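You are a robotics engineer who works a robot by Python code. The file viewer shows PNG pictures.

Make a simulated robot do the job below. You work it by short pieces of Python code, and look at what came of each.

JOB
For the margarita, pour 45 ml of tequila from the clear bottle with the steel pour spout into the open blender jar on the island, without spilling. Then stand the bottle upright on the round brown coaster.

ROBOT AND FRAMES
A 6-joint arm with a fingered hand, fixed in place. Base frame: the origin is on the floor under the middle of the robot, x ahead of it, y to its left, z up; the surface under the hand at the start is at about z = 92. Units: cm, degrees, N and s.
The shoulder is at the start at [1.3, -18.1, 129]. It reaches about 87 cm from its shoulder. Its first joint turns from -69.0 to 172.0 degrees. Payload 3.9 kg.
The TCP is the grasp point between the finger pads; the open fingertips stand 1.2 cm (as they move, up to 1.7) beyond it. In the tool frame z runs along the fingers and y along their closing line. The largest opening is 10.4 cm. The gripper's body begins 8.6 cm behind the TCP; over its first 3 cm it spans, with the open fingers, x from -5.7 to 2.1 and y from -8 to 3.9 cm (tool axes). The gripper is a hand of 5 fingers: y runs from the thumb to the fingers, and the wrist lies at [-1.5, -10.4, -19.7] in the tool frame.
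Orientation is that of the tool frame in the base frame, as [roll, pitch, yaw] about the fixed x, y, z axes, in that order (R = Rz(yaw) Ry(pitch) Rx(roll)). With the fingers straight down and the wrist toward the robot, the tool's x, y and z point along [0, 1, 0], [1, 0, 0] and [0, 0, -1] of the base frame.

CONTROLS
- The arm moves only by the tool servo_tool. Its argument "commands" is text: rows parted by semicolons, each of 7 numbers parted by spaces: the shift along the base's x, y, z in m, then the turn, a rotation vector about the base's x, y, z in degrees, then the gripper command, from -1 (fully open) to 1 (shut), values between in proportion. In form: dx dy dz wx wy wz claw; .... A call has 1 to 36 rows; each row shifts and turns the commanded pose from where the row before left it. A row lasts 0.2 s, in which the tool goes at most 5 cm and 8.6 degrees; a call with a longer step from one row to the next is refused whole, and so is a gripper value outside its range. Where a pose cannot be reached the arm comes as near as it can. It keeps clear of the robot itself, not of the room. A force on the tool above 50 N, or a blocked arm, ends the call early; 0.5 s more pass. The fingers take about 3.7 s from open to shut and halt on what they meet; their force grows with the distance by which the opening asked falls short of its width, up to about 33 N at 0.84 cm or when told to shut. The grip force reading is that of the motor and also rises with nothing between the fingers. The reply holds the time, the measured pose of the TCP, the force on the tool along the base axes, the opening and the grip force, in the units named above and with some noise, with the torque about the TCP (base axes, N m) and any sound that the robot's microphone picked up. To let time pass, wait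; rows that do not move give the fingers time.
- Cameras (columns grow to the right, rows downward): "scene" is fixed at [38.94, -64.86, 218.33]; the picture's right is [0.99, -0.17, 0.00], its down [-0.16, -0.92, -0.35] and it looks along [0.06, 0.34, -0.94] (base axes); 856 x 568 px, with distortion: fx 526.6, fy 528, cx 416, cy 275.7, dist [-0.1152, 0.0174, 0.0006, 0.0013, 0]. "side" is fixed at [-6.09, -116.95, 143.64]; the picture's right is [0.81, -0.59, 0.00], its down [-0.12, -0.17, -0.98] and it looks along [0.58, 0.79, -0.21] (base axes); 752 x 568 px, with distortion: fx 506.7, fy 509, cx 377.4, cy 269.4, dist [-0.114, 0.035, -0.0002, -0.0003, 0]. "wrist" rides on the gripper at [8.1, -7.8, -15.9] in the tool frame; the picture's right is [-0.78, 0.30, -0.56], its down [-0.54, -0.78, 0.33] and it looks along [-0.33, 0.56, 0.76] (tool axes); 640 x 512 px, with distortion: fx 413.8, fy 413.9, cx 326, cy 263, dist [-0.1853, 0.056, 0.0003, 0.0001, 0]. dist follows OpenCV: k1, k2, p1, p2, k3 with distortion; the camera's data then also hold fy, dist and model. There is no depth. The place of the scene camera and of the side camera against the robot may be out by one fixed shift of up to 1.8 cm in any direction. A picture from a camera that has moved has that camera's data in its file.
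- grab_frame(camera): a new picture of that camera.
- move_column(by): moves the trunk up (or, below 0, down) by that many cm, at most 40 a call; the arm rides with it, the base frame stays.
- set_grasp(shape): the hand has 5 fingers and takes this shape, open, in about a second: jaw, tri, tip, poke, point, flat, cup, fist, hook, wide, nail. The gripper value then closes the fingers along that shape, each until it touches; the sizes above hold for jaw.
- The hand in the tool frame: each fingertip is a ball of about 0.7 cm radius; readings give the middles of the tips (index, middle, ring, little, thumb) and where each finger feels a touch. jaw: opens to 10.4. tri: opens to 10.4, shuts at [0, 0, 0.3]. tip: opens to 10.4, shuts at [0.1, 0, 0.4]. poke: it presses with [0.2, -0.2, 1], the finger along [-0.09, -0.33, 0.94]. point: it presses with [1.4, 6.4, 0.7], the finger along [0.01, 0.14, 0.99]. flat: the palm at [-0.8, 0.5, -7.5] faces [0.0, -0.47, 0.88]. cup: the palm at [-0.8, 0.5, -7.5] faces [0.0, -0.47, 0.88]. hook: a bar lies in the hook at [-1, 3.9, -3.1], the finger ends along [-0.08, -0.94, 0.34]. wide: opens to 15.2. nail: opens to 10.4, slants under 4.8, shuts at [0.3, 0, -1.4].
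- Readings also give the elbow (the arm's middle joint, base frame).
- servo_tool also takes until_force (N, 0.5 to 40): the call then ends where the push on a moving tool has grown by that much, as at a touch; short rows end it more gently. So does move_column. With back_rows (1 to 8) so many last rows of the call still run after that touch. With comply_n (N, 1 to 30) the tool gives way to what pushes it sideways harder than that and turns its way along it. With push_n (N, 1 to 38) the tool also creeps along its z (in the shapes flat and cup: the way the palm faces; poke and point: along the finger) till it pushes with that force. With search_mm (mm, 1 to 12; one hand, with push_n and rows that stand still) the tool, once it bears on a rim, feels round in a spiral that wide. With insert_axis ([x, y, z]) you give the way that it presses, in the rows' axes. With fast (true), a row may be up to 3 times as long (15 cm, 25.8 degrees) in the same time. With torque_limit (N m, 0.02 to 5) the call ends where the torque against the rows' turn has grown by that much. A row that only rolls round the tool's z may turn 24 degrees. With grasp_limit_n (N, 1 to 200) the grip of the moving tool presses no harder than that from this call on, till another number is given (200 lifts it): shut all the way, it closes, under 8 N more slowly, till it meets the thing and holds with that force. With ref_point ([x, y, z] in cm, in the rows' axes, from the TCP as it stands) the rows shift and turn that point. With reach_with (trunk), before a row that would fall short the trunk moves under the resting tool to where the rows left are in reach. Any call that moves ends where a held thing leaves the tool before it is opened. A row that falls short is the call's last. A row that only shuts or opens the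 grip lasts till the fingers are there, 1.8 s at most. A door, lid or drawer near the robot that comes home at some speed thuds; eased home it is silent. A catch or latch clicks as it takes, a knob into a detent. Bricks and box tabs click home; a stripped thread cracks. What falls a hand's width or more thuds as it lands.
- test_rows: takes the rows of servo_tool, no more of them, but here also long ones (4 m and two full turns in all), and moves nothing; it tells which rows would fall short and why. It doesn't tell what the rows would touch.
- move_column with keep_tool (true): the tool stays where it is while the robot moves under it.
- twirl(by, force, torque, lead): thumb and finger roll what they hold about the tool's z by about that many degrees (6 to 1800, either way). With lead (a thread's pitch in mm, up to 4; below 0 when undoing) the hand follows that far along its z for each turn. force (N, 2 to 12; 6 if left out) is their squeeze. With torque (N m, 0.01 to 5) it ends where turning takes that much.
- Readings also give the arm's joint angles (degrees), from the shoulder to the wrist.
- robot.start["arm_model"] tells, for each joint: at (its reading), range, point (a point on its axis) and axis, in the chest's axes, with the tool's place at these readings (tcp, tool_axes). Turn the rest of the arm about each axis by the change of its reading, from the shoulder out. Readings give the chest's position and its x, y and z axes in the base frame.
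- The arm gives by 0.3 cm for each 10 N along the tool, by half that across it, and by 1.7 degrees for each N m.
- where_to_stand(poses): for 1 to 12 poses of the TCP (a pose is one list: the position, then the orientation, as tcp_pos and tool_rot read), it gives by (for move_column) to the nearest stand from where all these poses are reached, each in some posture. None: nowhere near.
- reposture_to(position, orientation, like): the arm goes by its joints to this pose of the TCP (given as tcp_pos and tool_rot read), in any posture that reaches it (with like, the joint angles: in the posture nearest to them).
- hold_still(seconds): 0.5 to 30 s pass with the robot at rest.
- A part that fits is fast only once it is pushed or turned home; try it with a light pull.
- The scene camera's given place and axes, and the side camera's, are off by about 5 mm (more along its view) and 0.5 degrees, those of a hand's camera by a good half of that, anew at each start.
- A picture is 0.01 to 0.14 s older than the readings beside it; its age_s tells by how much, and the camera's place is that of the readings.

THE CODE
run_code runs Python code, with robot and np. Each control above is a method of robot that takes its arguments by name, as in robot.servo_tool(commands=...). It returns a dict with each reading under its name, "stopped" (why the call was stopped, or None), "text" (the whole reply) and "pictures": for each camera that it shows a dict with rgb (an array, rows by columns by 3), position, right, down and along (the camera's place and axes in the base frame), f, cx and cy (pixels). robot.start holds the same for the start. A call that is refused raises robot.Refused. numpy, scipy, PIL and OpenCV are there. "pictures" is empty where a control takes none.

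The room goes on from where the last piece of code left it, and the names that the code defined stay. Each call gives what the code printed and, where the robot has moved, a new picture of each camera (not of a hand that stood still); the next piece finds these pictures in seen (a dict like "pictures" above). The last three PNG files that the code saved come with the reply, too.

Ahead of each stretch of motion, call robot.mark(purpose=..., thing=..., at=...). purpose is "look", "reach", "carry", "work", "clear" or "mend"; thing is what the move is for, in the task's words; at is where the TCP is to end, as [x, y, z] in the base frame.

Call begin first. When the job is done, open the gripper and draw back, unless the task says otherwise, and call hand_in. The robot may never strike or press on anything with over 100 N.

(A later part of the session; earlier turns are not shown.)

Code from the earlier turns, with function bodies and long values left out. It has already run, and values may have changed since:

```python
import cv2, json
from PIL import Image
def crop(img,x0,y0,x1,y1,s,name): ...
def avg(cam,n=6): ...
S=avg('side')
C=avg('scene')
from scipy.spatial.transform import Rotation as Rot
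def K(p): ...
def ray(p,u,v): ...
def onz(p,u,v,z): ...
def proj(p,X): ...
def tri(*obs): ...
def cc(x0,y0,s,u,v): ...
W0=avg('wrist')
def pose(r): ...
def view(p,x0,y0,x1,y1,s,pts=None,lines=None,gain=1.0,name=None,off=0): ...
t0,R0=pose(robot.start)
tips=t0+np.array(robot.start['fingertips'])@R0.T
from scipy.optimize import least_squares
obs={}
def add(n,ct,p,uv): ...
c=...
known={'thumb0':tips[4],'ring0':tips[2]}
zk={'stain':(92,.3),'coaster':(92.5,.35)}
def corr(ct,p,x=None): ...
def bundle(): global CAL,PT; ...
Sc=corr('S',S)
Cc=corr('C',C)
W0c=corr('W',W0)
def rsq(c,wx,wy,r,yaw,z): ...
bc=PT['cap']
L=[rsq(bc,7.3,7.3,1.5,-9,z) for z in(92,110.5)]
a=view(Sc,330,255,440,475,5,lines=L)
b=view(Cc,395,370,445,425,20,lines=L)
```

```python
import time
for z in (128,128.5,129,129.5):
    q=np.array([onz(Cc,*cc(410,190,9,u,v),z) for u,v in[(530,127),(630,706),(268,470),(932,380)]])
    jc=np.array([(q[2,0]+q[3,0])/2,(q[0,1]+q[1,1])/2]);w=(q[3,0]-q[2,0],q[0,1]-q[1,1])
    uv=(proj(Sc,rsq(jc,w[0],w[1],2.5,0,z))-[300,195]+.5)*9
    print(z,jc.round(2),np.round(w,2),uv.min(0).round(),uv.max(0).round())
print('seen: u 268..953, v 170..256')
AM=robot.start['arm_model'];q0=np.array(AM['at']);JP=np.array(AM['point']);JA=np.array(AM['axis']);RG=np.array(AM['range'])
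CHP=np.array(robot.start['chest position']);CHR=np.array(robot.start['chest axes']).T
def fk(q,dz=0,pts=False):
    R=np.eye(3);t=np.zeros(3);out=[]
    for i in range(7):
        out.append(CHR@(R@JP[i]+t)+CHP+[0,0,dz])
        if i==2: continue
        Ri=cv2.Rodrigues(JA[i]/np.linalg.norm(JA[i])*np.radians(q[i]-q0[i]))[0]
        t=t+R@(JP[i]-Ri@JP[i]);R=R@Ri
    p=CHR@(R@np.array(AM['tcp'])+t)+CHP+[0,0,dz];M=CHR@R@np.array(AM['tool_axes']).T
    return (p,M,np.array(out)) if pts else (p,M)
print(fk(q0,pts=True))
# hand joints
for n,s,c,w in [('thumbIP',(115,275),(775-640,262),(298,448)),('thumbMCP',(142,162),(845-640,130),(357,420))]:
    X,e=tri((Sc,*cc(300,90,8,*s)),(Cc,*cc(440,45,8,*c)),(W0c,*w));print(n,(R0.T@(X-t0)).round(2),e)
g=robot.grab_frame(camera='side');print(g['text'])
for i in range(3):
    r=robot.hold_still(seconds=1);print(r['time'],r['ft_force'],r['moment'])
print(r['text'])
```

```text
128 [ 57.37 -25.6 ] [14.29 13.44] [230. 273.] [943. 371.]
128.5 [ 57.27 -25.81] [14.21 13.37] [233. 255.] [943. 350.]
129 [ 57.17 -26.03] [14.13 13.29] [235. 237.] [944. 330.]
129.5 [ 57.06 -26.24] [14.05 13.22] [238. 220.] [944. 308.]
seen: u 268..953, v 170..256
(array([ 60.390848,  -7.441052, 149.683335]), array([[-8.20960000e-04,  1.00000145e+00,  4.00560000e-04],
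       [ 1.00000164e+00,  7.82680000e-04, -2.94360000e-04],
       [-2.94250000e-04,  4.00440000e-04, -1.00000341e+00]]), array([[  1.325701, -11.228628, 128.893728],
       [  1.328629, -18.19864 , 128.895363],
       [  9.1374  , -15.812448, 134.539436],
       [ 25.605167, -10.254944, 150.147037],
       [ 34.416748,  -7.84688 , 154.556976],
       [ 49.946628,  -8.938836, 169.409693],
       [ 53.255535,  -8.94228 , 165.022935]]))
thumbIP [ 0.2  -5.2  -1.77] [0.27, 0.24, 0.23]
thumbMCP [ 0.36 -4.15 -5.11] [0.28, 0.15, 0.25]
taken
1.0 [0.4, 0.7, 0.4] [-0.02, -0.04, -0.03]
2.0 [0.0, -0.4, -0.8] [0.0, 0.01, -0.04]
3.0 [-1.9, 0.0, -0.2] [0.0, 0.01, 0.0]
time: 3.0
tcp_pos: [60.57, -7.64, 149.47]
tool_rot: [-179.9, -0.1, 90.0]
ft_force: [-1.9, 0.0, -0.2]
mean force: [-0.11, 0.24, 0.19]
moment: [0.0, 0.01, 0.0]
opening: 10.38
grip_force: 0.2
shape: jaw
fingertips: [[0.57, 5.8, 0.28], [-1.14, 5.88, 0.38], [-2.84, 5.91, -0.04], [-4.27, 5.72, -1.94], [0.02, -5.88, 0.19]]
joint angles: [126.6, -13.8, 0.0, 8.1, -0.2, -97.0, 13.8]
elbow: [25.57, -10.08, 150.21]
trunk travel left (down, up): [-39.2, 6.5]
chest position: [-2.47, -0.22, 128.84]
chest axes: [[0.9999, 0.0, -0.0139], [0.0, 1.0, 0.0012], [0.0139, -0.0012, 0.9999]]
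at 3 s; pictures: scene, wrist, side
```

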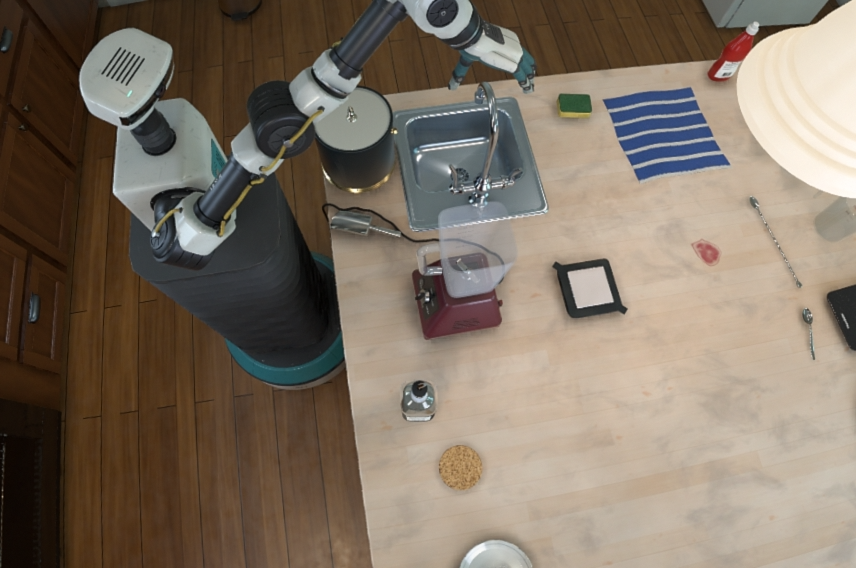

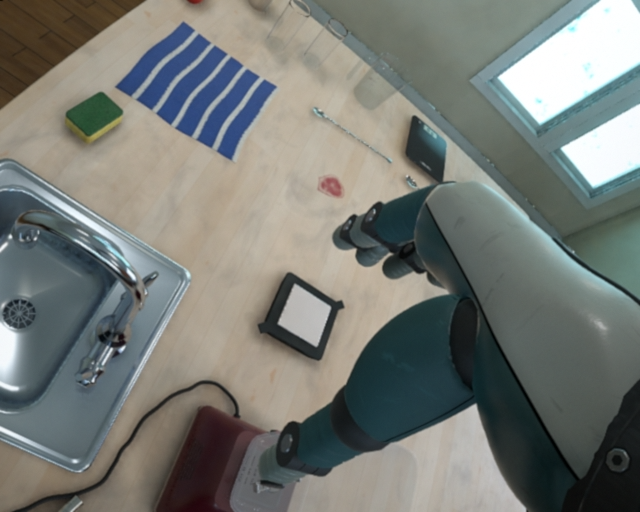

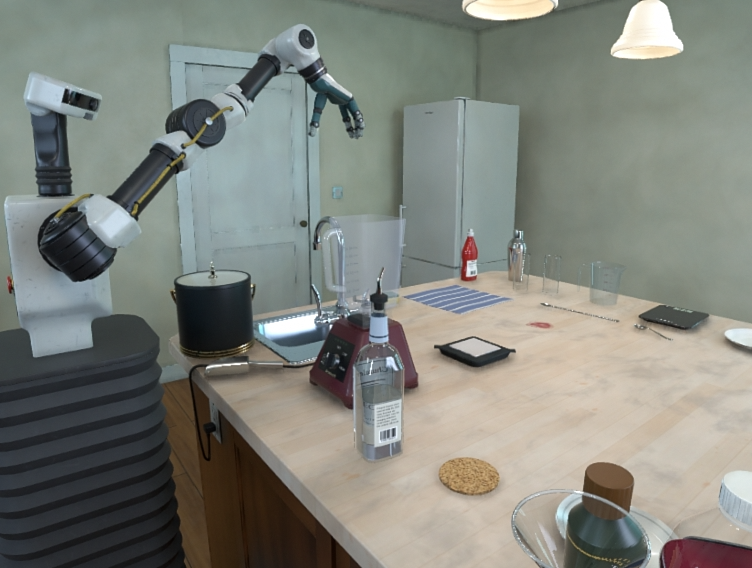

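```python
IDX=[0,1,3,4,5,6]
def ik(p,R,qi,dz=0):
    def f(x):
        q=np.zeros(7);q[IDX]=x;pp,M=fk(q,dz)
        return np.r_[pp-p,Rot.from_matrix(M@R.T).as_rotvec()*30]
    s=least_squares(f,np.clip(np.array(qi,float)[IDX],RG[IDX,0]+.01,RG[IDX,1]-.01),bounds=(RG[IDX,0],RG[IDX,1]))
    q=np.zeros(7);q[IDX]=s.x;return q,np.linalg.norm(s.fun)
def Rz(a): return Rot.from_euler('z',a,degrees=True).as_matrix()
def Rside(h): return Rz(h)@np.array([[0,0,1],[0,-1,0],[1,0,0.]])
def eul(R): return Rot.from_matrix(R).as_euler('xyz',degrees=True)
B0=np.array([42.2,-51.25,92.]);JC=np.array([56.8,-26.8,130.8]);CO=np.array([49.63,-66.56,92.5])
print('edge',[onz(Cc,u,v,92).round(1) for u,v in[(331,240),(346,370),(370,560)]])
print('plate',onz(Cc,496,540,94),'bucket',onz(Cc,352,118,109))
print('faucet',tri((Sc,327,218),(Cc,486,85)))
for n,u,v,zs in[('martini',575,530,(108,110)),('green',608,473,(112,116,120)),('jar',735,480,(105,110))]:
    print(n,[onz(Sc,u,v,z).round(1) for z in zs])
print('lamp',onz(Cc,738,85,175),onz(Cc,738,85,185),onz(Sc,463,8,175),onz(Sc,463,8,180),onz(Sc,510,10,175))
Rg=Rside(-9)
for back in(0,6,12):
    pg=B0+[0,0,11]+Rg[:,2]*(1.5-back)
    for q5 in(-90,0,90):
        q,e=ik(pg,Rg,[10,30,0,90,q5,20,0]);print(back,q.round(),round(e,2),fk(q,pts=True)[2][[3,5]].round(1).tolist())
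```

```text
edge [array([26.7, -5.4, 92. ]), array([ 26.6, -40.1,  92. ]), array([ 26.3, -82.9,  92. ])]
plate [ 54.3186363  -83.15939351  94.        ] bucket [ 37.01959266  19.42515434 109.        ]
faucet (array([ 67.9 ,   9.52, 126.74]), [0.76, 0.76])
martini [array([ 34.2, -94.8, 108. ]), array([ 31.9, -96. , 110. ])]
green [array([ 39.8, -94.6, 112. ]), array([ 34. , -97.4, 116. ]), array([  28.1, -100.1,  120. ])]
jar [array([  61.1, -101.1,  105. ]), array([  52.3, -103.1,  110. ])]
lamp [ 80.28225028 -32.54384403 175.        ] [ 70.74962058 -39.91611719 185.        ] [ 75.58745693 -36.15850077 175.        ] [ 88.54623796 -23.44530172 180.        ] [ 84.19765795 -41.72004608 175.        ]
0 [ -20.   43.    0.   99.  -60.  -54. -163.] 0.0 [[-4.4, -40.6, 105.0], [25.8, -38.1, 101.5]]
0 [-21.  62.   0. 117. 143.  70.   8.] 0.0 [[-1.7, -47.4, 113.4], [25.8, -38.1, 101.5]]
0 [-21.  62.   0. 117. 143.  70.   8.] 0.0 [[-1.7, -47.4, 113.4], [25.8, -38.1, 101.5]]
6 [ -36.   51.    0.  108.  -59.  -64. -153.] 0.0 [[-8.5, -44.1, 110.5], [19.9, -37.2, 101.5]]
6 [-37.  75.   0. 126. 143.  84.  23.] 0.0 [[-1.5, -50.2, 120.5], [19.9, -37.1, 101.5]]
6 [-37.  75.   0. 126. 143.  84.  23.] 0.0 [[-1.5, -50.2, 120.5], [19.9, -37.1, 101.5]]
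12 [ -54.   63.    0.  114.  -58.  -78. -139.] 0.0 [[-9.1, -47.7, 117.8], [14.0, -36.2, 101.5]]
12 [-57.  94.   0. 132. 146. 103.  42.] 0.0 [[4.7, -51.2, 127.5], [14.0, -36.2, 101.5]]
12 [-57.  94.   0. 132. 146. 103.  42.] 0.0 [[4.7, -51.2, 127.5], [14.0, -36.2, 101.5]]
at 3 s; pictures: none, as the robot has not moved
```

```python
np.set_printoptions(suppress=True,linewidth=170)
def hd(a): return np.array([np.cos(np.radians(a)),np.sin(np.radians(a)),0])
def armpts(q,dz=0):
    p,M,J=fk(q,dz,True)
    q2=np.array(q,float);
    R=np.eye(3)
    for i in(0,1,3): R=R@cv2.Rodrigues(JA[i]/np.linalg.norm(JA[i])*np.radians(q[i]-q0[i]))[0]
    a5=CHR@R@JA[4];w=J[4]+a5*np.dot(J[5]-J[4],a5)
    return dict(el=J[3],f=J[4],w1=w,w2=J[5],h=J[6],tcp=p)
def show(q,e=0,dz=0): print(q[IDX].round(),round(e,2),{k:v.round().astype(int).tolist() for k,v in armpts(q,dz).items()})
GH=10.5
for h in(-9,-17):
  for dz in(0,6,-6):
    q,e=ik(B0+[0,0,GH]+hd(-9)*.8,Rside(h),[-20,43,0,99,-60,-54,-163],dz);print(h,dz,end=' ');show(q,e,dz)
for h in(0,-10,-20,-30):
    q,e=ik(CO+[0,0,GH]+hd(h)*.8,Rside(h),[-20,43,0,99,-60,-54,-163]);print('co',h,end=' ');show(q,e)
Rg=Rside(-17);pg=B0+[0,0,GH]+hd(-9)*.8
qp,e=ik(pg-hd(-9)*8+[0,0,1],Rg,[-36,51,0,108,-59,-64,-153])
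for s in np.linspace(0,1,11): show(q0+(qp-q0)*s)
def Rtilt(phi,t): return Rot.from_rotvec(hd(phi+90)*np.radians(t)).as_matrix()
tipT=np.array([33.9-GH,0,0.2])
for phi in(70,85,100):
  q=np.array([20,43,0,80,-60,-54,-120.])
  for t,z in[(45,140),(70,136),(90,134),(110,132),(130,131)]:
    R=Rtilt(phi,t)@Rside(phi-98);p=np.r_[JC[:2],z]-R@tipT
    q,e=ik(p,R,q);print(phi,t,end=' ');show(q,e)
```

```text
-9 0 [ -21.   43.   99.  -61.  -54. -161.] 0.0 {'el': [-5, -41, 105], 'f': [4, -42, 101], 'w1': [24, -39, 95], 'w2': [25, -38, 101], 'h': [29, -42, 101], 'tcp': [43, -51, 103]}
-9 6 [ -18.   36.   88.  -73.  -48. -152.] 0.0 {'el': [-4, -38, 108], 'f': [4, -40, 103], 'w1': [23, -40, 96], 'w2': [25, -38, 101], 'h': [29, -42, 101], 'tcp': [43, -51, 102]}
-9 -6 [ -25.   54.  110.  -49.  -63. -164.] 0.0 {'el': [-4, -45, 104], 'f': [5, -45, 100], 'w1': [24, -39, 95], 'w2': [25, -38, 101], 'h': [29, -42, 101], 'tcp': [43, -51, 102]}
-17 0 [ -15.   35.   99.  -61.  -60. -170.] 0.0 {'el': [-3, -37, 102], 'f': [6, -38, 98], 'w1': [26, -36, 95], 'w2': [27, -36, 101], 'h': [30, -40, 101], 'tcp': [43, -51, 103]}
-17 6 [ -14.   30.   87.  -72.  -54. -159.] 0.0 {'el': [-3, -35, 106], 'f': [6, -36, 101], 'w1': [25, -37, 95], 'w2': [27, -36, 101], 'h': [30, -40, 101], 'tcp': [43, -51, 103]}
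-17 -6 [ -19.   45.  108.  -51.  -66. -172.] 1.03 {'el': [-4, -42, 100], 'f': [6, -42, 97], 'w1': [26, -37, 94], 'w2': [26, -36, 101], 'h': [30, -41, 101], 'tcp': [43, -52, 102]}
co 0 [  -2.   56.   59.  -90.  -22. -117.] 0.0 {'el': [3, -46, 110], 'f': [10, -52, 106], 'w1': [27, -61, 99], 'w2': [31, -56, 101], 'h': [35, -59, 101], 'tcp': [50, -67, 103]}
co -10 [   1.   49.   63.  -69.  -31. -145.] 0.0 {'el': [4, -43, 107], 'f': [12, -48, 102], 'w1': [30, -55, 96], 'w2': [33, -53, 101], 'h': [37, -57, 101], 'tcp': [50, -67, 103]}
co -20 [   6.   43.   64.  -62.  -41. -159.] 0.0 {'el': [7, -41, 105], 'f': [14, -45, 101], 'w1': [34, -51, 96], 'w2': [35, -50, 101], 'h': [38, -55, 101], 'tcp': [50, -67, 103]}
co -30 [  12.   37.   61.  -62.  -51. -165.] 0.0 {'el': [10, -38, 104], 'f': [18, -43, 100], 'w1': [37, -49, 96], 'w2': [38, -48, 101], 'h': [41, -53, 101], 'tcp': [50, -67, 103]}
[127. -14.   8.  -0. -97.  14.] 0 {'el': [26, -10, 150], 'f': [34, -8, 155], 'w1': [49, -3, 169], 'w2': [50, -9, 169], 'h': [53, -9, 165], 'tcp': [60, -7, 150]}
[110.  -8.  19.  -6. -94.  -4.] 0 {'el': [31, -14, 143], 'f': [41, -12, 146], 'w1': [57, -9, 159], 'w2': [57, -16, 160], 'h': [60, -16, 155], 'tcp': [66, -16, 140]}
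[ 94.  -2.  29. -12. -92. -21.] 0 {'el': [34, -17, 134], 'f': [44, -17, 137], 'w1': [61, -16, 148], 'w2': [61, -22, 149], 'h': [64, -23, 144], 'tcp': [69, -26, 128]}
[ 78.   4.  39. -18. -89. -38.] 0 {'el': [34, -20, 125], 'f': [44, -21, 126], 'w1': [63, -22, 136], 'w2': [61, -28, 137], 'h': [64, -30, 133], 'tcp': [67, -36, 117]}
[ 62.  10.  50. -24. -87. -56.] 0 {'el': [31, -24, 116], 'f': [41, -25, 117], 'w1': [60, -28, 124], 'w2': [59, -33, 127], 'h': [60, -36, 123], 'tcp': [62, -46, 109]}
[ 46.  16.  60. -30. -84. -73.] 0 {'el': [26, -27, 109], 'f': [36, -29, 108], 'w1': [56, -32, 114], 'w2': [54, -36, 118], 'h': [55, -40, 114], 'tcp': [55, -54, 104]}
[ 30.  22.  70. -35. -82. -91.] 0 {'el': [19, -30, 103], 'f': [29, -33, 102], 'w1': [49, -35, 106], 'w2': [47, -39, 111], 'h': [48, -43, 108], 'tcp': [48, -59, 102]}
[  14.   28.   81.  -41.  -79. -108.] 0 {'el': [11, -34, 101], 'f': [21, -36, 99], 'w1': [41, -37, 101], 'w2': [40, -39, 107], 'h': [41, -44, 105], 'tcp': [43, -61, 102]}
[  -3.   34.   91.  -47.  -77. -125.] 0 {'el': [3, -36, 101], 'f': [12, -38, 98], 'w1': [33, -38, 98], 'w2': [33, -39, 104], 'h': [35, -44, 103], 'tcp': [39, -60, 104]}
[ -19.   39.  102.  -53.  -74. -143.] 0 {'el': [-4, -39, 104], 'f': [5, -40, 100], 'w1': [25, -37, 96], 'w2': [26, -37, 102], 'h': [28, -42, 102], 'tcp': [37, -56, 104]}
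[ -35.   45.  112.  -59.  -72. -160.] 0 {'el': [-10, -42, 108], 'f': [-1, -41, 103], 'w1': [18, -36, 96], 'w2': [19, -34, 102], 'h': [23, -39, 102], 'tcp': [35, -50, 103]}
70 45 [  11.   33.   79. -111.  -57. -172.] 11.45 {'el': [9, -36, 102], 'f': [19, -39, 100], 'w1': [39, -41, 100], 'w2': [40, -36, 104], 'h': [42, -39, 108], 'tcp': [53, -46, 119]}
70 70 [   4.   58.   79. -110.  -54. -172.] 10.29 {'el': [5, -46, 112], 'f': [15, -50, 110], 'w1': [35, -54, 109], 'w2': [36, -48, 110], 'h': [39, -49, 114], 'tcp': [52, -52, 126]}
70 90 [   6.   74.   77. -115.  -48. -172.] 9.68 {'el': [5, -50, 120], 'f': [14, -55, 119], 'w1': [34, -59, 120], 'w2': [36, -53, 119], 'h': [39, -54, 123], 'tcp': [53, -53, 133]}
70 110 [  18.   81.   82. -131.  -30. -172.] 8.16 {'el': [6, -51, 125], 'f': [15, -55, 127], 'w1': [34, -58, 133], 'w2': [36, -53, 130], 'h': [40, -52, 133], 'tcp': [55, -50, 141]}
70 130 [  28.   89.   96. -142.   -8. -172.] 3.7 {'el': [4, -51, 130], 'f': [13, -53, 134], 'w1': [31, -51, 144], 'w2': [33, -47, 139], 'h': [38, -46, 142], 'tcp': [54, -44, 148]}
85 45 [  12.   38.   83. -105.  -42. -172.] 6.1 {'el': [9, -39, 104], 'f': [19, -41, 103], 'w1': [40, -43, 105], 'w2': [40, -38, 108], 'h': [43, -41, 112], 'tcp': [56, -45, 121]}
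85 70 [  11.   57.   81. -111.  -40. -172.] 2.66 {'el': [7, -46, 112], 'f': [17, -50, 111], 'w1': [37, -53, 113], 'w2': [38, -47, 114], 'h': [42, -48, 118], 'tcp': [55, -50, 127]}
85 90 [  11.   70.   81. -117.  -38. -172.] 0.73 {'el': [6, -49, 119], 'f': [16, -54, 119], 'w1': [36, -57, 121], 'w2': [37, -51, 121], 'h': [41, -51, 125], 'tcp': [55, -50, 134]}
85 110 [  17.   80.   82. -134.  -33. -165.] 0.0 {'el': [6, -51, 124], 'f': [15, -55, 126], 'w1': [35, -58, 131], 'w2': [36, -53, 128], 'h': [40, -52, 132], 'tcp': [55, -49, 140]}
85 130 [  28.   85.   90. -164.  -24. -147.] 1.35 {'el': [5, -51, 128], 'f': [14, -54, 132], 'w1': [32, -54, 141], 'w2': [35, -52, 136], 'h': [39, -50, 139], 'tcp': [54, -45, 146]}
100 45 [  16.   40.   84. -101.  -28. -172.] 0.87 {'el': [11, -40, 105], 'f': [21, -42, 105], 'w1': [41, -44, 109], 'w2': [41, -39, 112], 'h': [45, -41, 115], 'tcp': [60, -43, 123]}
100 70 [  24.   53.   72. -140.  -30. -142.] 0.0 {'el': [12, -45, 112], 'f': [21, -49, 112], 'w1': [40, -54, 116], 'w2': [42, -49, 115], 'h': [46, -49, 119], 'tcp': [60, -48, 128]}
100 90 [  32.   59.   69. -164.  -35. -129.] 0.93 {'el': [13, -47, 116], 'f': [21, -52, 117], 'w1': [40, -58, 124], 'w2': [42, -54, 121], 'h': [46, -53, 125], 'tcp': [60, -50, 134]}
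100 110 [  30.   69.   77. -164.  -35. -136.] 4.86 {'el': [10, -49, 120], 'f': [18, -54, 123], 'w1': [37, -58, 131], 'w2': [39, -55, 127], 'h': [43, -53, 131], 'tcp': [57, -47, 139]}
100 130 [  27.   82.   86. -164.  -35. -142.] 7.96 {'el': [6, -51, 126], 'f': [15, -55, 130], 'w1': [33, -56, 139], 'w2': [36, -54, 134], 'h': [40, -51, 137], 'tcp': [53, -43, 144]}
at 3 s; pictures: none, as the robot has not moved
```

```python
HP=np.array([[.6,5.9,.3],[-2.8,5.9,0],[-4.3,5.7,-1.9],[0,-5.9,.2],[.3,-4.2,-5],[1,6,-4],[-5,6,-5],[1,3,-8],[-5,3,-8],[-5,-2,-12],[1,-6,-11],[8.1,-7.8,-15.9]])
BOX={'jar':([45.5,-33.6,92],[64,-20,131]),'base':([45,-37,92],[67,-17,107]),'bottle':([38.3,-55.2,92],[46.1,-47.3,112]),'neck':([40.5,-53,112],[44,-49.5,126]),'counter':([26.4,-150,0],[200,40,92]),'bucket':([26,8,92],[48,30,113]),'faucet':([64,-6,92],[71,16,128])}
def spheres(q,dz=0):
    p,M=fk(q,dz);a=armpts(q,dz)
    P=[p+HP@M.T];r=[np.full(len(HP),1.0)]
    for u,v,rad in[(a['el'],a['w1'],4),(a['w1'],a['w2'],4.2),(a['w2'],p+M@[-1.5,-3,-11],3.6)]:
        P.append(np.linspace(u,v,8));r.append(np.full(8,rad))
    return np.vstack(P),np.concatenate(r)
def clear(qs,dz=0,skip=()):
    out={}
    for q in qs:
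        P,r=spheres(q,dz)
        for k,(lo,hi) in BOX.items():
            if k in skip: continue
            d=(np.linalg.norm(np.maximum(0,np.maximum(np.array(lo)-P,P-np.array(hi))),axis=1)-r).min()
            out[k]=round(min(out.get(k,99),float(d)),1)
    return out
qg,e=ik(pg,Rg,[-21,62,0,117,143,70,8]);show(qg,e)
qp,e=ik(pg-hd(-9)*8+[0,0,1],Rg,qg);show(qp,e)
for h in(-10,-20,-30):
    q,e=ik(CO+[0,0,GH]+hd(h)*.8,Rside(h),qg);print('co',h,end=' ');show(q,e)
for phi in(70,85,100):
  q=np.array([10,55,0,90,90,40,0.])
  for t,z in[(45,140),(70,138),(90,136),(110,134),(130,133)]:
    R=Rtilt(phi,t)@Rside(phi-98);p=np.r_[JC[:2],z]-R@tipT
    q,e=ik(p,R,q);print(phi,t,end=' ');show(q,e)
for x,y,z in[(35,-50,104),(34,-50,112),(34,-50,120),(34,-50,128),(35,-50,136)]:
    q,e=ik(np.array([x,y,z]),Rg,qp);print((x,y,z),q[IDX].round(),round(e,2),clear([q0+(q-q0)*s for s in np.linspace(0,1,30)]))
    print('   ',[fk(q0+(q-q0)*s)[0].round().astype(int).tolist() for s in np.linspace(0,1,9)])
```

```text
[-17.  54. 118. 140.  76.   0.] 0.0 {'el': [-2, -45, 109], 'f': [8, -43, 107], 'w1': [27, -36, 107], 'w2': [27, -36, 101], 'h': [30, -40, 101], 'tcp': [43, -51, 103]}
[-36.  71. 130. 144.  93.  17.] 0.0 {'el': [-3, -50, 119], 'f': [6, -46, 114], 'w1': [21, -33, 108], 'w2': [19, -34, 102], 'h': [23, -39, 102], 'tcp': [35, -50, 103]}
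co -10 [ -1.  59.  83. 144.  41.   8.] 0.0 {'el': [4, -47, 112], 'f': [13, -50, 110], 'w1': [33, -52, 108], 'w2': [33, -53, 102], 'h': [37, -57, 101], 'tcp': [50, -67, 103]}
co -20 [  4.  54.  83. 144.  52.   1.] 0.0 {'el': [6, -45, 110], 'f': [15, -48, 108], 'w1': [35, -50, 108], 'w2': [35, -50, 102], 'h': [38, -55, 101], 'tcp': [50, -67, 103]}
co -30 [ 10.  48.  82. 139.  61.  -5.] 0.0 {'el': [8, -43, 108], 'f': [18, -46, 106], 'w1': [38, -48, 108], 'w2': [38, -48, 102], 'h': [41, -53, 101], 'tcp': [50, -67, 103]}
70 45 [  9.  32. 125. 112.  63. -64.] 0.0 {'el': [8, -36, 102], 'f': [17, -34, 106], 'w1': [33, -28, 118], 'w2': [37, -28, 113], 'h': [39, -32, 116], 'tcp': [51, -42, 123]}
70 70 [ -3.  72. 126. 122.  72. -57.] 0.0 {'el': [4, -50, 119], 'f': [13, -47, 119], 'w1': [30, -35, 122], 'w2': [33, -38, 117], 'h': [36, -41, 121], 'tcp': [49, -47, 130]}
70 90 [-12. 100. 121. 126.  80. -51.] 2.49 {'el': [6, -51, 134], 'f': [15, -48, 131], 'w1': [32, -38, 125], 'w2': [34, -43, 122], 'h': [37, -44, 126], 'tcp': [51, -48, 136]}
70 110 [  1.  98. 117. 124.  55. -64.] 4.77 {'el': [4, -51, 133], 'f': [14, -49, 133], 'w1': [33, -40, 132], 'w2': [35, -45, 129], 'h': [39, -45, 133], 'tcp': [53, -46, 142]}
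70 130 [ 24.  97. 114. 145.  19. -94.] 3.02 {'el': [3, -51, 134], 'f': [12, -50, 138], 'w1': [30, -41, 144], 'w2': [33, -45, 140], 'h': [37, -44, 143], 'tcp': [53, -43, 149]}
85 45 [ 10.  43. 118. 122.  53. -50.] 0.0 {'el': [8, -41, 105], 'f': [18, -39, 108], 'w1': [35, -33, 118], 'w2': [38, -34, 113], 'h': [41, -37, 116], 'tcp': [55, -43, 123]}
85 70 [  6.  65. 112. 114.  47. -40.] 0.0 {'el': [6, -48, 115], 'f': [16, -47, 116], 'w1': [34, -40, 121], 'w2': [37, -44, 117], 'h': [41, -46, 121], 'tcp': [55, -49, 130]}
85 90 [  4.  78. 107. 102.  42. -33.] 0.0 {'el': [5, -51, 122], 'f': [15, -51, 123], 'w1': [34, -45, 125], 'w2': [36, -50, 123], 'h': [40, -50, 127], 'tcp': [55, -50, 136]}
85 110 [ 10.  82. 103.  84.  31. -26.] 0.0 {'el': [5, -51, 125], 'f': [15, -52, 126], 'w1': [35, -47, 130], 'w2': [36, -53, 130], 'h': [40, -52, 134], 'tcp': [55, -49, 142]}
85 130 [ -1. 107. 101.  85.  41. -24.] 0.0 {'el': [5, -50, 139], 'f': [15, -51, 139], 'w1': [35, -47, 137], 'w2': [36, -53, 139], 'h': [40, -50, 142], 'tcp': [55, -45, 148]}
100 45 [ 14.  46. 108. 124.  35. -38.] 0.0 {'el': [9, -42, 107], 'f': [19, -42, 110], 'w1': [37, -37, 118], 'w2': [40, -38, 113], 'h': [45, -40, 116], 'tcp': [59, -43, 123]}
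100 70 [21. 48. 95. 77. 21. -7.] 0.0 {'el': [12, -43, 109], 'f': [22, -44, 111], 'w1': [41, -43, 120], 'w2': [42, -49, 117], 'h': [46, -49, 121], 'tcp': [60, -48, 130]}
100 90 [36. 44. 71.  3. 31. 47.] 0.0 {'el': [18, -41, 111], 'f': [27, -45, 112], 'w1': [46, -50, 120], 'w2': [43, -54, 123], 'h': [47, -54, 127], 'tcp': [61, -50, 136]}
100 110 [ 51.  45.  57. -25.  48.  57.] 0.0 {'el': [21, -41, 116], 'f': [30, -47, 118], 'w1': [47, -55, 126], 'w2': [44, -57, 130], 'h': [47, -55, 134], 'tcp': [60, -48, 142]}
100 130 [ 65.  44.  50. -46.  62.  59.] 0.0 {'el': [24, -41, 121], 'f': [32, -47, 124], 'w1': [47, -56, 134], 'w2': [44, -57, 139], 'h': [47, -54, 142], 'tcp': [60, -45, 148]}
(35, -50, 104) [-37.  73. 131. 145.  95.  18.] 0.0 {'jar': -4.0, 'base': 5.9, 'bottle': -4.2, 'neck': -3.6, 'counter': 6.0, 'bucket': 30.7, 'faucet': 11.2}
    [[60, -7, 150], [74, -11, 142], [81, -21, 136], [80, -34, 130], [73, -45, 126], [63, -52, 123], [54, -54, 119], [46, -53, 113], [35, -50, 104]]
(34, -50, 112) [-40.  99. 138. 164. 112.  34.] 2.13 {'jar': -2.7, 'base': 10.1, 'bottle': -0.5, 'neck': -4.2, 'counter': 12.7, 'bucket': 33.3, 'faucet': 14.4}
    [[60, -7, 150], [75, -15, 143], [81, -29, 138], [76, -46, 135], [66, -56, 134], [56, -59, 134], [50, -57, 130], [45, -53, 121], [35, -49, 111]]
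(34, -50, 120) [-23.  93. 143. 164. 115.  17.] 5.89 {'jar': -1.0, 'base': 11.8, 'bottle': 3.1, 'neck': -4.2, 'counter': 18.1, 'bucket': 33.4, 'faucet': 16.7}
    [[60, -7, 150], [74, -14, 146], [80, -27, 145], [76, -43, 144], [65, -53, 144], [55, -56, 143], [49, -55, 139], [45, -51, 129], [36, -47, 117]]
(34, -50, 128) [ -1.  83. 144. 164. 115.  -7.] 8.9 {'jar': 1.4, 'base': 17.1, 'bottle': 8.6, 'neck': -0.0, 'counter': 20.2, 'bucket': 33.3, 'faucet': 18.9}
    [[60, -7, 150], [73, -12, 150], [79, -24, 152], [74, -38, 154], [64, -49, 155], [54, -53, 153], [48, -53, 148], [45, -51, 138], [39, -46, 125]]
(35, -50, 136) [ 26.  69. 142. 164. 115. -38.] 9.97 {'jar': 5.2, 'base': 18.3, 'bottle': 13.0, 'neck': 5.1, 'counter': 22.0, 'bucket': 35.2, 'faucet': 20.4}
    [[60, -7, 150], [72, -10, 154], [76, -19, 161], [71, -33, 166], [61, -44, 167], [51, -51, 164], [45, -53, 158], [44, -50, 149], [41, -46, 135]]
at 3 s; pictures: none, as the robot has not moved
```

```python
JAn=JA/np.maximum(np.linalg.norm(JA,axis=1,keepdims=True),1e-9)
W1=JP[4]+JAn[4]*np.dot(JP[5]-JP[4],JAn[4]);TC=np.array(AM['tcp']);TA=np.array(AM['tool_axes']).T
def fkb(Q,dz=0):
    Q=np.atleast_2d(Q);n=len(Q);R=np.tile(CHR,(n,1,1));t=np.tile(CHP+[0,0,dz],(n,1));ax=[];pt=[]
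    for k,i in enumerate(IDX):
        ax.append(R@JAn[i]);pt.append(R@JP[i]+t)
        if i==4: w1=R@W1+t
        Ri=Rot.from_rotvec(np.radians(Q[:,k]-q0[i])[:,None]*JAn[i]).as_matrix()
        t=t+np.einsum('nij,nj->ni',R,JP[i]-Ri@JP[i]);R=R@Ri
    p=R@TC+t;M=R@TA
    J=np.stack([np.concatenate([np.cross(a,pt[4]-o)/30,a],1) for a,o in zip(ax,pt)],2)
    return p,M,pt[2],w1,pt[4],np.linalg.det(J)
lin=np.linspace(0,1,6)[None,:,None]
def sph(F):
    p,M,el,w1,w2,d=F;hb=p+M@np.array([-1.5,-3,-11])
    P=np.concatenate([p[:,None]+np.einsum('nij,kj->nki',M,HP)]+[u[:,None]*(1-lin)+v[:,None]*lin for u,v in[(el,w1),(w1,w2),(w2,hb)]],1)
    return P,np.r_[np.ones(len(HP)),[4]*6,[4.2]*6,[3.6]*6]
def dbox(P,r,k):
    lo,hi=map(np.array,BOX[k]);e=np.maximum(lo-P,P-hi)
    return np.linalg.norm(np.maximum(e,0),axis=-1)+np.minimum(e.max(-1),0)-r
Q0=q0[IDX];LO=RG[IDX,0];HI=RG[IDX,1]
print('det',fkb([Q0,qg[IDX],qp[IDX],[21,48,95,77,21,-7],[51,45,57,-25,48,57],[10,82,103,84,31,-26]])[5])
sg=np.sign(fkb(qg[IDX])[5][0])
ppre=pg-hd(-9)*6+[0,0,2.5];qp,e=ik(ppre,Rg,qg);show(qp,e);QP=qp[IDX]
N=8
def mk(x):
    Kn=np.vstack([x.reshape(N,6),QP]);A=np.linspace(Q0,Kn[0],13)
    Bq=np.vstack([np.linspace(Kn[i],Kn[i+1],3)[1:] for i in range(N)]);return A,Bq
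def res(x):
    A,Bq=mk(x);Q=np.vstack([A,Bq]);F=fkb(Q);P,r=sph(F);o=[]
    o+=[np.diff(Q,axis=0).ravel()*.12,np.diff(F[0],axis=0).ravel()*.6,np.diff(F[1],axis=0).ravel()*10]
    for k in BOX:
        m=np.full(len(Q),5.);m[:13]=8
        if k in('bottle','neck'): m[13:]=np.linspace(5,0,len(Bq)).clip(0,3.5)
        o.append((np.maximum(0,m[:,None]-dbox(P,r,k))*3).ravel())
    o+=[np.maximum(0,Q[12:]-(HI-8)).ravel(),np.maximum(0,(LO+8)-Q[12:]).ravel(),np.maximum(0,.15-sg*F[5][12:])*100]
    u=F[0][12]-F[0][0];u/=np.linalg.norm(u);dv=np.linalg.norm(np.cross(F[0][:13]-F[0][0],u),axis=1)
    o.append(np.maximum(0,dv-16)*3)
    return np.concatenate(o)
x0=np.linspace([50,45,100,130,60,-20],QP,N+1)[:-1].ravel()
s=least_squares(res,x0,max_nfev=150);A,Bq=mk(s.x);print(s.cost)
Q=np.vstack([A,Bq]);F=fkb(Q);P,r=sph(F)
for i in range(0,len(Q),2): print(i,Q[i].round(),F[0][i].round(1),'x',F[1][i][:,0].round(2),'z',F[1][i][:,2].round(2),F[5][i].round(2),{k:round(float(dbox(P[i],r,k).min()),1) for k in('jar','bottle','neck','counter')})
```

```text
det [0.09777721 0.62643498 0.33772182 0.24542037 0.73099361 0.06375207]
[-32.  73. 129. 147.  93.  15.] 0.0 {'el': [-1, -50, 119], 'f': [7, -46, 115], 'w1': [23, -34, 109], 'w2': [21, -35, 104], 'h': [24, -39, 103], 'tcp': [37, -50, 105]}
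253.99223178394232
0 [127. -14.   8.  -0. -97.  14.] [ 60.4  -7.4 149.7] x [-0.  1. -0.] z [ 0. -0. -1.] 0.1 {'jar': 20.2, 'bottle': 50.7, 'neck': 44.4, 'counter': 54.2}
2 [117.  -4.  21.  19. -80.   8.] [ 68.8  -9.4 151.5] x [-0.23  0.92  0.31] z [ 0.26  0.36 -0.89] -0.27 {'jar': 18.4, 'bottle': 43.4, 'neck': 36.9, 'counter': 50.2}
4 [108.   5.  34.  39. -63.   2.] [ 73.4 -15.3 156.1] x [-0.41  0.79  0.46] z [ 0.52  0.61 -0.6 ] -0.58 {'jar': 13.0, 'bottle': 35.7, 'neck': 29.2, 'counter': 45.3}
6 [ 98.  15.  47.  59. -47.  -4.] [ 73.3 -24.4 161.1] x [-0.54  0.7   0.47] z [ 0.7   0.68 -0.2 ] -0.72 {'jar': 9.0, 'bottle': 28.1, 'neck': 22.1, 'counter': 39.9}
8 [ 89.  24.  60.  79. -30.  -9.] [ 68.6 -33.9 164.9] x [-0.62  0.65  0.43] z [0.77 0.62 0.17] -0.58 {'jar': 7.5, 'bottle': 21.2, 'neck': 15.5, 'counter': 34.7}
10 [ 79.  34.  73.  98. -13. -15.] [ 61.4 -41.2 166.9] x [-0.67  0.63  0.38] z [0.73 0.5  0.46] -0.23 {'jar': 9.2, 'bottle': 16.1, 'neck': 11.3, 'counter': 30.3}
12 [ 69.  44.  86. 118.   4. -21.] [ 54.3 -45.  167.1] x [-0.71  0.59  0.38] z [0.66 0.39 0.64] 0.14 {'jar': 13.4, 'bottle': 14.6, 'neck': 10.4, 'counter': 27.0}
14 [ 51.  51. 100. 123.  21. -15.] [ 53.4 -45.2 158.7] x [-0.69  0.53  0.49] z [0.7  0.32 0.64] 0.37 {'jar': 9.4, 'bottle': 15.1, 'neck': 9.8, 'counter': 22.9}
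16 [ 33.  59. 111. 126.  39.  -8.] [ 52.1 -45.1 150.3] x [-0.65  0.46  0.6 ] z [0.74 0.24 0.63] 0.44 {'jar': 5.6, 'bottle': 16.4, 'neck': 5.7, 'counter': 23.6}
18 [ 18.  63. 121. 129.  57.  -4.] [ 50.5 -44.2 141.7] x [-0.6   0.36  0.71] z [0.79 0.14 0.6 ] 0.42 {'jar': 5.2, 'bottle': 11.9, 'neck': 4.6, 'counter': 25.0}
20 [ 11.  55. 121. 125.  63.  -1.] [ 50.4 -46.2 132.8] x [-0.56  0.26  0.79] z [ 0.82 -0.01  0.58] 0.51 {'jar': 4.8, 'bottle': 8.3, 'neck': 1.2, 'counter': 21.2}
22 [-25.  80. 130. 118. 108.   5.] [ 37.7 -49.6 124.8] x [-0.35  0.53  0.77] z [ 0.81 -0.24  0.53] 0.19 {'jar': 11.3, 'bottle': 5.6, 'neck': 3.6, 'counter': 13.2}
24 [-28.  76. 132. 127. 104.   9.] [ 37.7 -50.1 118.2] x [-0.25  0.36  0.9 ] z [ 0.89 -0.29  0.36] 0.24 {'jar': 11.5, 'bottle': 3.7, 'neck': 3.6, 'counter': 10.9}
26 [-30.  74. 131. 137.  99.  12.] [ 37.5 -50.3 111.6] x [-0.13  0.18  0.97] z [ 0.93 -0.31  0.18] 0.29 {'jar': 11.7, 'bottle': 1.4, 'neck': 3.8, 'counter': 9.4}
28 [-32.  73. 129. 147.  93.  15.] [ 37.1 -50.4 105. ] x [0. 0. 1.] z [ 0.96 -0.29 -0.  ] 0.34 {'jar': 12.0, 'bottle': 1.4, 'neck': 7.5, 'counter': 7.0}
at 3 s; pictures: none, as the robot has not moved
```

```python
HP=np.array([[.6,5.9,.3],[-2.8,5.9,0],[-4.3,5.7,-1.9],[0,-5.9,.2],[.2,-5.1,-2.4],[.3,-4.2,-5],[1,6,-4],[-5,6,-5],[1,3,-7],[-5,3,-7],[1,0,-8],[-5,0,-8],[1,-3.5,-8],[-5,-2,-10],[1,-6,-11],[8.1,-7.8,-15.9]])
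N=6;SUB=5
def mk(x):
    Kn=np.vstack([x.reshape(N,6),QP]);A=np.linspace(Q0,Kn[0],13)
    Bq=np.vstack([np.linspace(Kn[i],Kn[i+1],SUB+1)[1:] for i in range(N)]);return A,Bq
def res(x):
    A,Bq=mk(x);Q=np.vstack([A,Bq]);F=fkb(Q);P,r=sph(F);o=[]
    w=np.r_[np.ones(12),np.full(len(Bq),1.5)]
    o+=[(np.diff(Q,axis=0)*w[:,None]).ravel()*.1,(np.diff(F[0],axis=0)*w[:,None]).ravel()*.8,(np.diff(F[1],axis=0)*w[:,None,None]).ravel()*14]
    for k in BOX:
        m=np.full(len(Q),5.);m[:13]=8
        if k in('bottle','neck'): m[13:]=np.linspace(12,0,len(Bq)).clip(0,3.5)
        o.append((np.maximum(0,m[:,None]-dbox(P,r,k))*3).ravel())
    o+=[np.maximum(0,Q[12:]-(HI-8)).ravel(),np.maximum(0,(LO+8)-Q[12:]).ravel(),np.maximum(0,.15-F[5][12:])*100,[max(0,.3-F[5][12])*100]]
    u=F[0][12]-F[0][0];u/=np.linalg.norm(u);dv=np.linalg.norm(np.cross(F[0][:13]-F[0][0],u),axis=1)
    o.append(np.maximum(0,dv-16)*3)
    return np.concatenate(o)
sols=[]
for via in([20,55,135,130,85,-25],[-10,72,134,120,98,-5],[10,75,125,150,50,-20]):
    x0=np.vstack([np.linspace([60,40,95,110,25,-30],via,4),np.linspace(via,QP,4)[1:3]]).ravel()
    s=least_squares(res,x0,max_nfev=60);sols.append(s);print(s.cost)
s=min(sols,key=lambda s:s.cost);A,Bq=mk(s.x);KN=np.vstack([s.x.reshape(N,6),QP])
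def rep(Q,step=3,dz=0,ks=('jar','bottle','neck','counter')):
    F=fkb(Q,dz);P,r=sph(F)
    for i in range(0,len(Q),step): print(i,Q[i].round(),F[0][i].round(1),'x',F[1][i][:,0].round(2),'z',F[1][i][:,2].round(2),F[5][i].round(2),[round(float(dbox(P[i],r,k).min()),1) for k in ks])
    print('min',{k:round(float(dbox(P,r,k).min()),1) for k in BOX})
rep(np.vstack([A,Bq]))
```

```text
368.320771517996
368.907567921401
368.3482009711181
0 [127. -14.   8.  -0. -97.  14.] [ 60.4  -7.4 149.7] x [-0.  1. -0.] z [ 0. -0. -1.] 0.1 [20.2, 50.7, 44.4, 54.2]
3 [112.   1.  28.  32. -70.  -1.] [ 72.  -11.6 154. ] x [-0.39  0.86  0.33] z [ 0.43  0.49 -0.76] -0.44 [15.3, 39.4, 32.9, 47.7]
6 [ 97.  15.  48.  63. -43. -16.] [ 73.4 -24.8 162. ] x [-0.55  0.77  0.32] z [ 0.77  0.62 -0.17] -0.68 [8.8, 27.7, 21.8, 39.6]
9 [ 83.  30.  67.  95. -16. -31.] [ 65.  -39.3 166.6] x [-0.52  0.8   0.29] z [0.83 0.41 0.37] -0.3 [7.8, 17.9, 12.7, 31.9]
12 [ 68.  44.  87. 127.  11. -46.] [ 55.1 -46.9 166.2] x [-0.47  0.78  0.4 ] z [0.78 0.17 0.6 ] 0.29 [13.4, 14.5, 10.4, 26.6]
15 [ 55.  50.  99. 128.  28. -42.] [ 53.1 -47.8 160.6] x [-0.42  0.76  0.49] z [0.8  0.05 0.6 ] 0.48 [10.4, 15.3, 10.7, 23.6]
18 [ 42.  56. 110. 129.  45. -38.] [ 50.8 -47.7 155. ] x [-0.38  0.72  0.58] z [ 0.81 -0.05  0.59] 0.53 [6.3, 16.8, 9.6, 23.0]
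21 [ 30.  62. 119. 130.  62. -34.] [ 48.2 -47.8 149.3] x [-0.33  0.68  0.66] z [ 0.81 -0.15  0.56] 0.47 [5.0, 17.7, 8.7, 25.0]
24 [ 18.  68. 127. 131.  79. -29.] [ 45.6 -48.  143.5] x [-0.28  0.62  0.73] z [ 0.82 -0.24  0.52] 0.37 [6.5, 15.1, 7.1, 28.0]
27 [  7.  75. 133. 132.  95. -24.] [ 42.5 -48.  137.8] x [-0.24  0.56  0.8 ] z [ 0.81 -0.33  0.48] 0.26 [9.0, 14.0, 4.4, 27.1]
30 [ -3.  75. 134. 132. 102. -17.] [ 41.1 -49.  131.4] x [-0.21  0.48  0.85] z [ 0.82 -0.39  0.42] 0.24 [9.9, 9.9, 3.5, 22.4]
33 [-12.  76. 135. 134. 107.  -9.] [ 39.4 -49.7 125.1] x [-0.18  0.39  0.9 ] z [ 0.84 -0.42  0.35] 0.23 [10.7, 6.2, 3.4, 18.0]
36 [-20.  75. 135. 138. 106.  -0.] [ 38.4 -50.  118.2] x [-0.13  0.27  0.95] z [ 0.88 -0.4   0.24] 0.25 [11.1, 3.5, 3.6, 14.0]
39 [-27.  74. 132. 143. 101.   8.] [ 37.9 -50.3 111.7] x [-0.07  0.15  0.99] z [ 0.93 -0.35  0.12] 0.29 [11.4, 1.4, 3.7, 10.8]
42 [-32.  73. 129. 147.  93.  15.] [ 37.1 -50.4 105. ] x [0. 0. 1.] z [ 0.96 -0.29 -0.  ] 0.34 [12.0, 1.4, 7.5, 7.0]
min {'jar': 5.0, 'base': 8.6, 'bottle': 1.4, 'neck': 3.3, 'counter': 7.0, 'bucket': 35.6, 'faucet': 20.4}
at 3 s; pictures: none, as the robot has not moved
```

```python
def circ(c,r,n=60):
    a=np.linspace(0,2*np.pi,n);return np.c_[c[0]+r*np.cos(a),c[1]+r*np.sin(a),np.full(n,c[2])]
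def f(x):
    o=[]
    for p,L in[(Sc,[(463,8),(510,20),(557,5),(485,18),(535,16)]),(Cc,[(738,85),(750,135),(790,175),(840,195),(745,55)])]:
        for u,v in L: o.append(np.linalg.norm(onz(p,u,v,x[2])[:2]-x[:2])-x[3])
    return o
l=least_squares(f,[88,-37,177,10]);print(l.x.round(1),np.round(l.fun,1))
BOX['lamp']=([l.x[0]-l.x[3],l.x[1]-l.x[3],l.x[2]-1],[l.x[0]+l.x[3],l.x[1]+l.x[3],220])
for k in(0,3,6,9):
    Q1=np.vstack([A,Bq])[12+k];Q=np.linspace(Q0,Q1,25);F=fkb(Q);P,r=sph(F)
    u=F[0][-1]-F[0][0];u/=np.linalg.norm(u)
    print(k,Q1.round(),F[0][-1].round(1),F[0].max(0).round(),np.linalg.norm(np.cross(F[0]-F[0][0],u),axis=1).max().round(1),{k:round(float(dbox(P,r,k).min()),1) for k in BOX})
```

```text
[ 87.6 -38.5 176.8  10.3] [-0.2  0.6  0.1 -0.5 -0.2 -0.1  0.3  0.1 -0.3  0.3]
0 [ 68.  44.  87. 127.  11. -46.] [ 55.1 -46.9 166.2] [ 74.  -7. 167.] 16.3 {'jar': 7.3, 'base': 20.9, 'bottle': 14.4, 'neck': 10.2, 'counter': 26.6, 'bucket': 36.6, 'faucet': 20.4, 'lamp': 6.8}
3 [ 55.  50.  99. 128.  28. -42.] [ 53.1 -47.8 160.6] [ 76.  -7. 163.] 18.4 {'jar': 5.4, 'base': 19.3, 'bottle': 13.5, 'neck': 9.1, 'counter': 23.6, 'bucket': 35.8, 'faucet': 20.1, 'lamp': 8.6}
6 [ 42.  56. 110. 129.  45. -38.] [ 50.8 -47.7 155. ] [ 77.  -7. 160.] 20.7 {'jar': 3.9, 'base': 18.3, 'bottle': 13.0, 'neck': 8.4, 'counter': 22.0, 'bucket': 35.1, 'faucet': 19.7, 'lamp': 10.6}
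9 [ 30.  62. 119. 130.  62. -34.] [ 48.2 -47.8 149.3] [ 78.  -7. 158.] 23.0 {'jar': 2.9, 'base': 17.7, 'bottle': 12.3, 'neck': 6.9, 'counter': 21.0, 'bucket': 34.7, 'faucet': 19.4, 'lamp': 12.8}
at 3 s; pictures: none, as the robot has not moved
```

```python
PATH=np.vstack([A,Bq])[13:]
def q7(Q): q=np.zeros(7);q[IDX]=Q;return q
p1,R1=fk(q7(PATH[0]))
def brief(r): print({k:r[k] for k in r if k not in('pictures','text','chest axes','shape','elbow')})
robot.mark(purpose='reach',thing='clear tequila bottle with the steel pour spout',at=[float(v) for v in pg.round(1)])
r=robot.reposture_to(position=[float(v) for v in p1],orientation=[float(v) for v in eul(R1)],like=[float(v) for v in q7(PATH[0])])
brief(r);print(PATH[0].round(1),p1.round(2),eul(R1).round(1))
```

```text
Traceback (most recent call last):
  File "code12", line 7, in <module>
    r=robot.reposture_to(position=[float(v) for v in p1],orientation=[float(v) for v in eul(R1)],like=[float(v) for v in q7(PATH[0])])
Refused: it found no way there; nothing moved
at 3 s; pictures: scene, wrist, side
```

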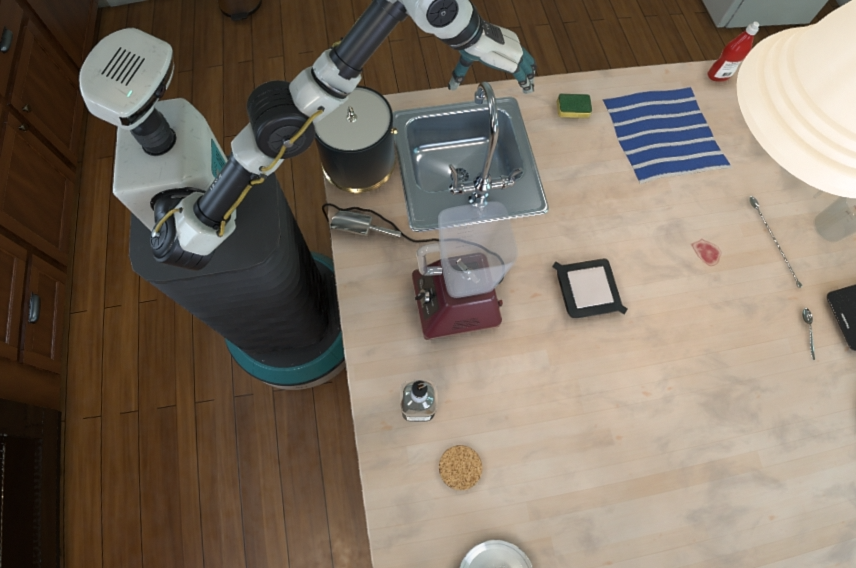

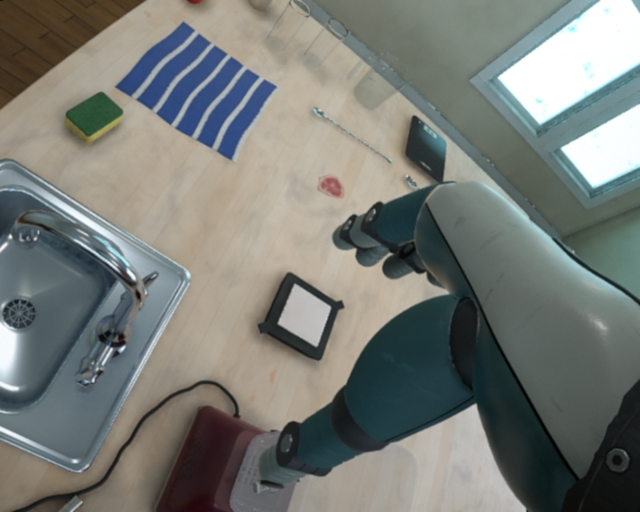

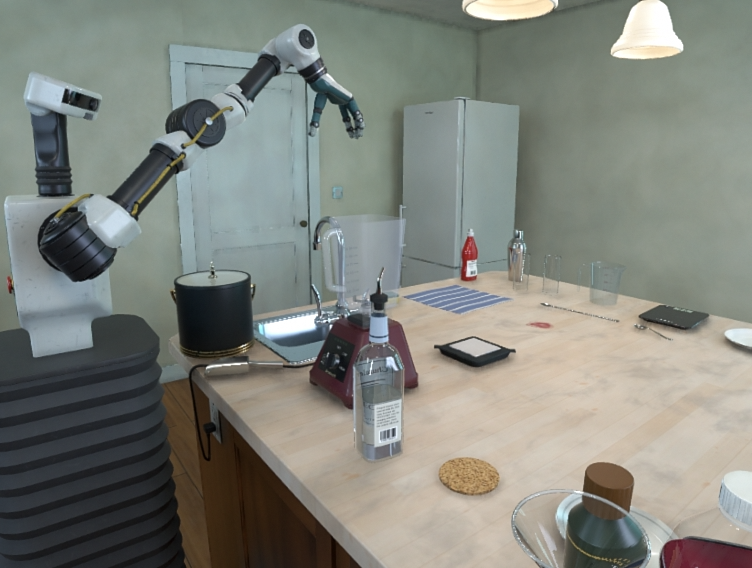

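```python
def rows_from(Ps,Rs,g):
    out=[]
    for i in range(1,len(Ps)):
        d=(Ps[i]-Ps[i-1])/100;w=np.degrees(Rot.from_matrix(Rs[i]@Rs[i-1].T).as_rotvec())
        gi=g if np.isscalar(g) else g[i-1]
        out.append(' '.join(f'{v:.5f}' for v in d)+' '+' '.join(f'{v:.3f}' for v in w)+f' {gi:.3f}')
    return out
F=fkb(np.vstack([np.linspace(Q0,PATH[0],22),PATH[2::2]]))
rw=rows_from(F[0],F[1],-1);print(len(rw))
t=robot.test_rows(commands='; '.join(rw[:21]));print(t['text'])
t=robot.test_rows(commands='; '.join(rw));print(t['text'])
print(robot.where_to_stand(poses=[[float(v) for v in np.r_[p1,eul(R1)]]])['text'])
print(eul(R1),p1)
F=fkb(np.linspace(Q0,PATH[0],12));print(np.c_[F[0],F[4]].round(1))
```

```text
35
every row is in reach
fingertips at the last pose, as now bent (base frame): [[52.2, -50.5, 168.7], [53.0, -51.9, 168.1], [53.4, -53.3, 167.1], [52.7, -54.6, 165.2], [57.2, -43.8, 160.5]]
every row is in reach
fingertips at the last pose, as now bent (base frame): [[36.0, -56.0, 108.1], [36.1, -56.2, 106.4], [35.8, -56.1, 104.7], [34.1, -55.4, 103.1], [39.6, -44.9, 107.0]]
by: 0.0
[ 48.31976635 -25.76159429 120.09903488] [ 54.49100366 -47.47906418 164.33260155]
[[ 60.4  -7.4 149.7  49.9  -8.9 169.4]
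 [ 65.8  -8.1 150.2  52.7 -14.9 167. ]
 [ 70.2  -9.9 152.   54.8 -20.6 164.2]
 [ 73.2 -13.2 154.6  56.1 -26.  161.1]
 [ 74.7 -17.9 157.5  56.5 -30.9 158. ]
 [ 74.4 -23.5 160.3  56.1 -35.3 155.1]
 [ 72.5 -29.4 162.6  55.1 -39.  152.5]
 [ 69.4 -35.  164.3  53.4 -42.  150.3]
 [ 65.4 -39.8 165.4  51.3 -44.1 148.5]
 [ 61.3 -43.6 165.7  48.9 -45.3 147.1]
 [ 57.5 -46.2 165.4  46.4 -45.4 145.9]
 [ 54.5 -47.5 164.3  43.9 -44.7 144.8]]
at 3 s; pictures: scene, wrist, side
```

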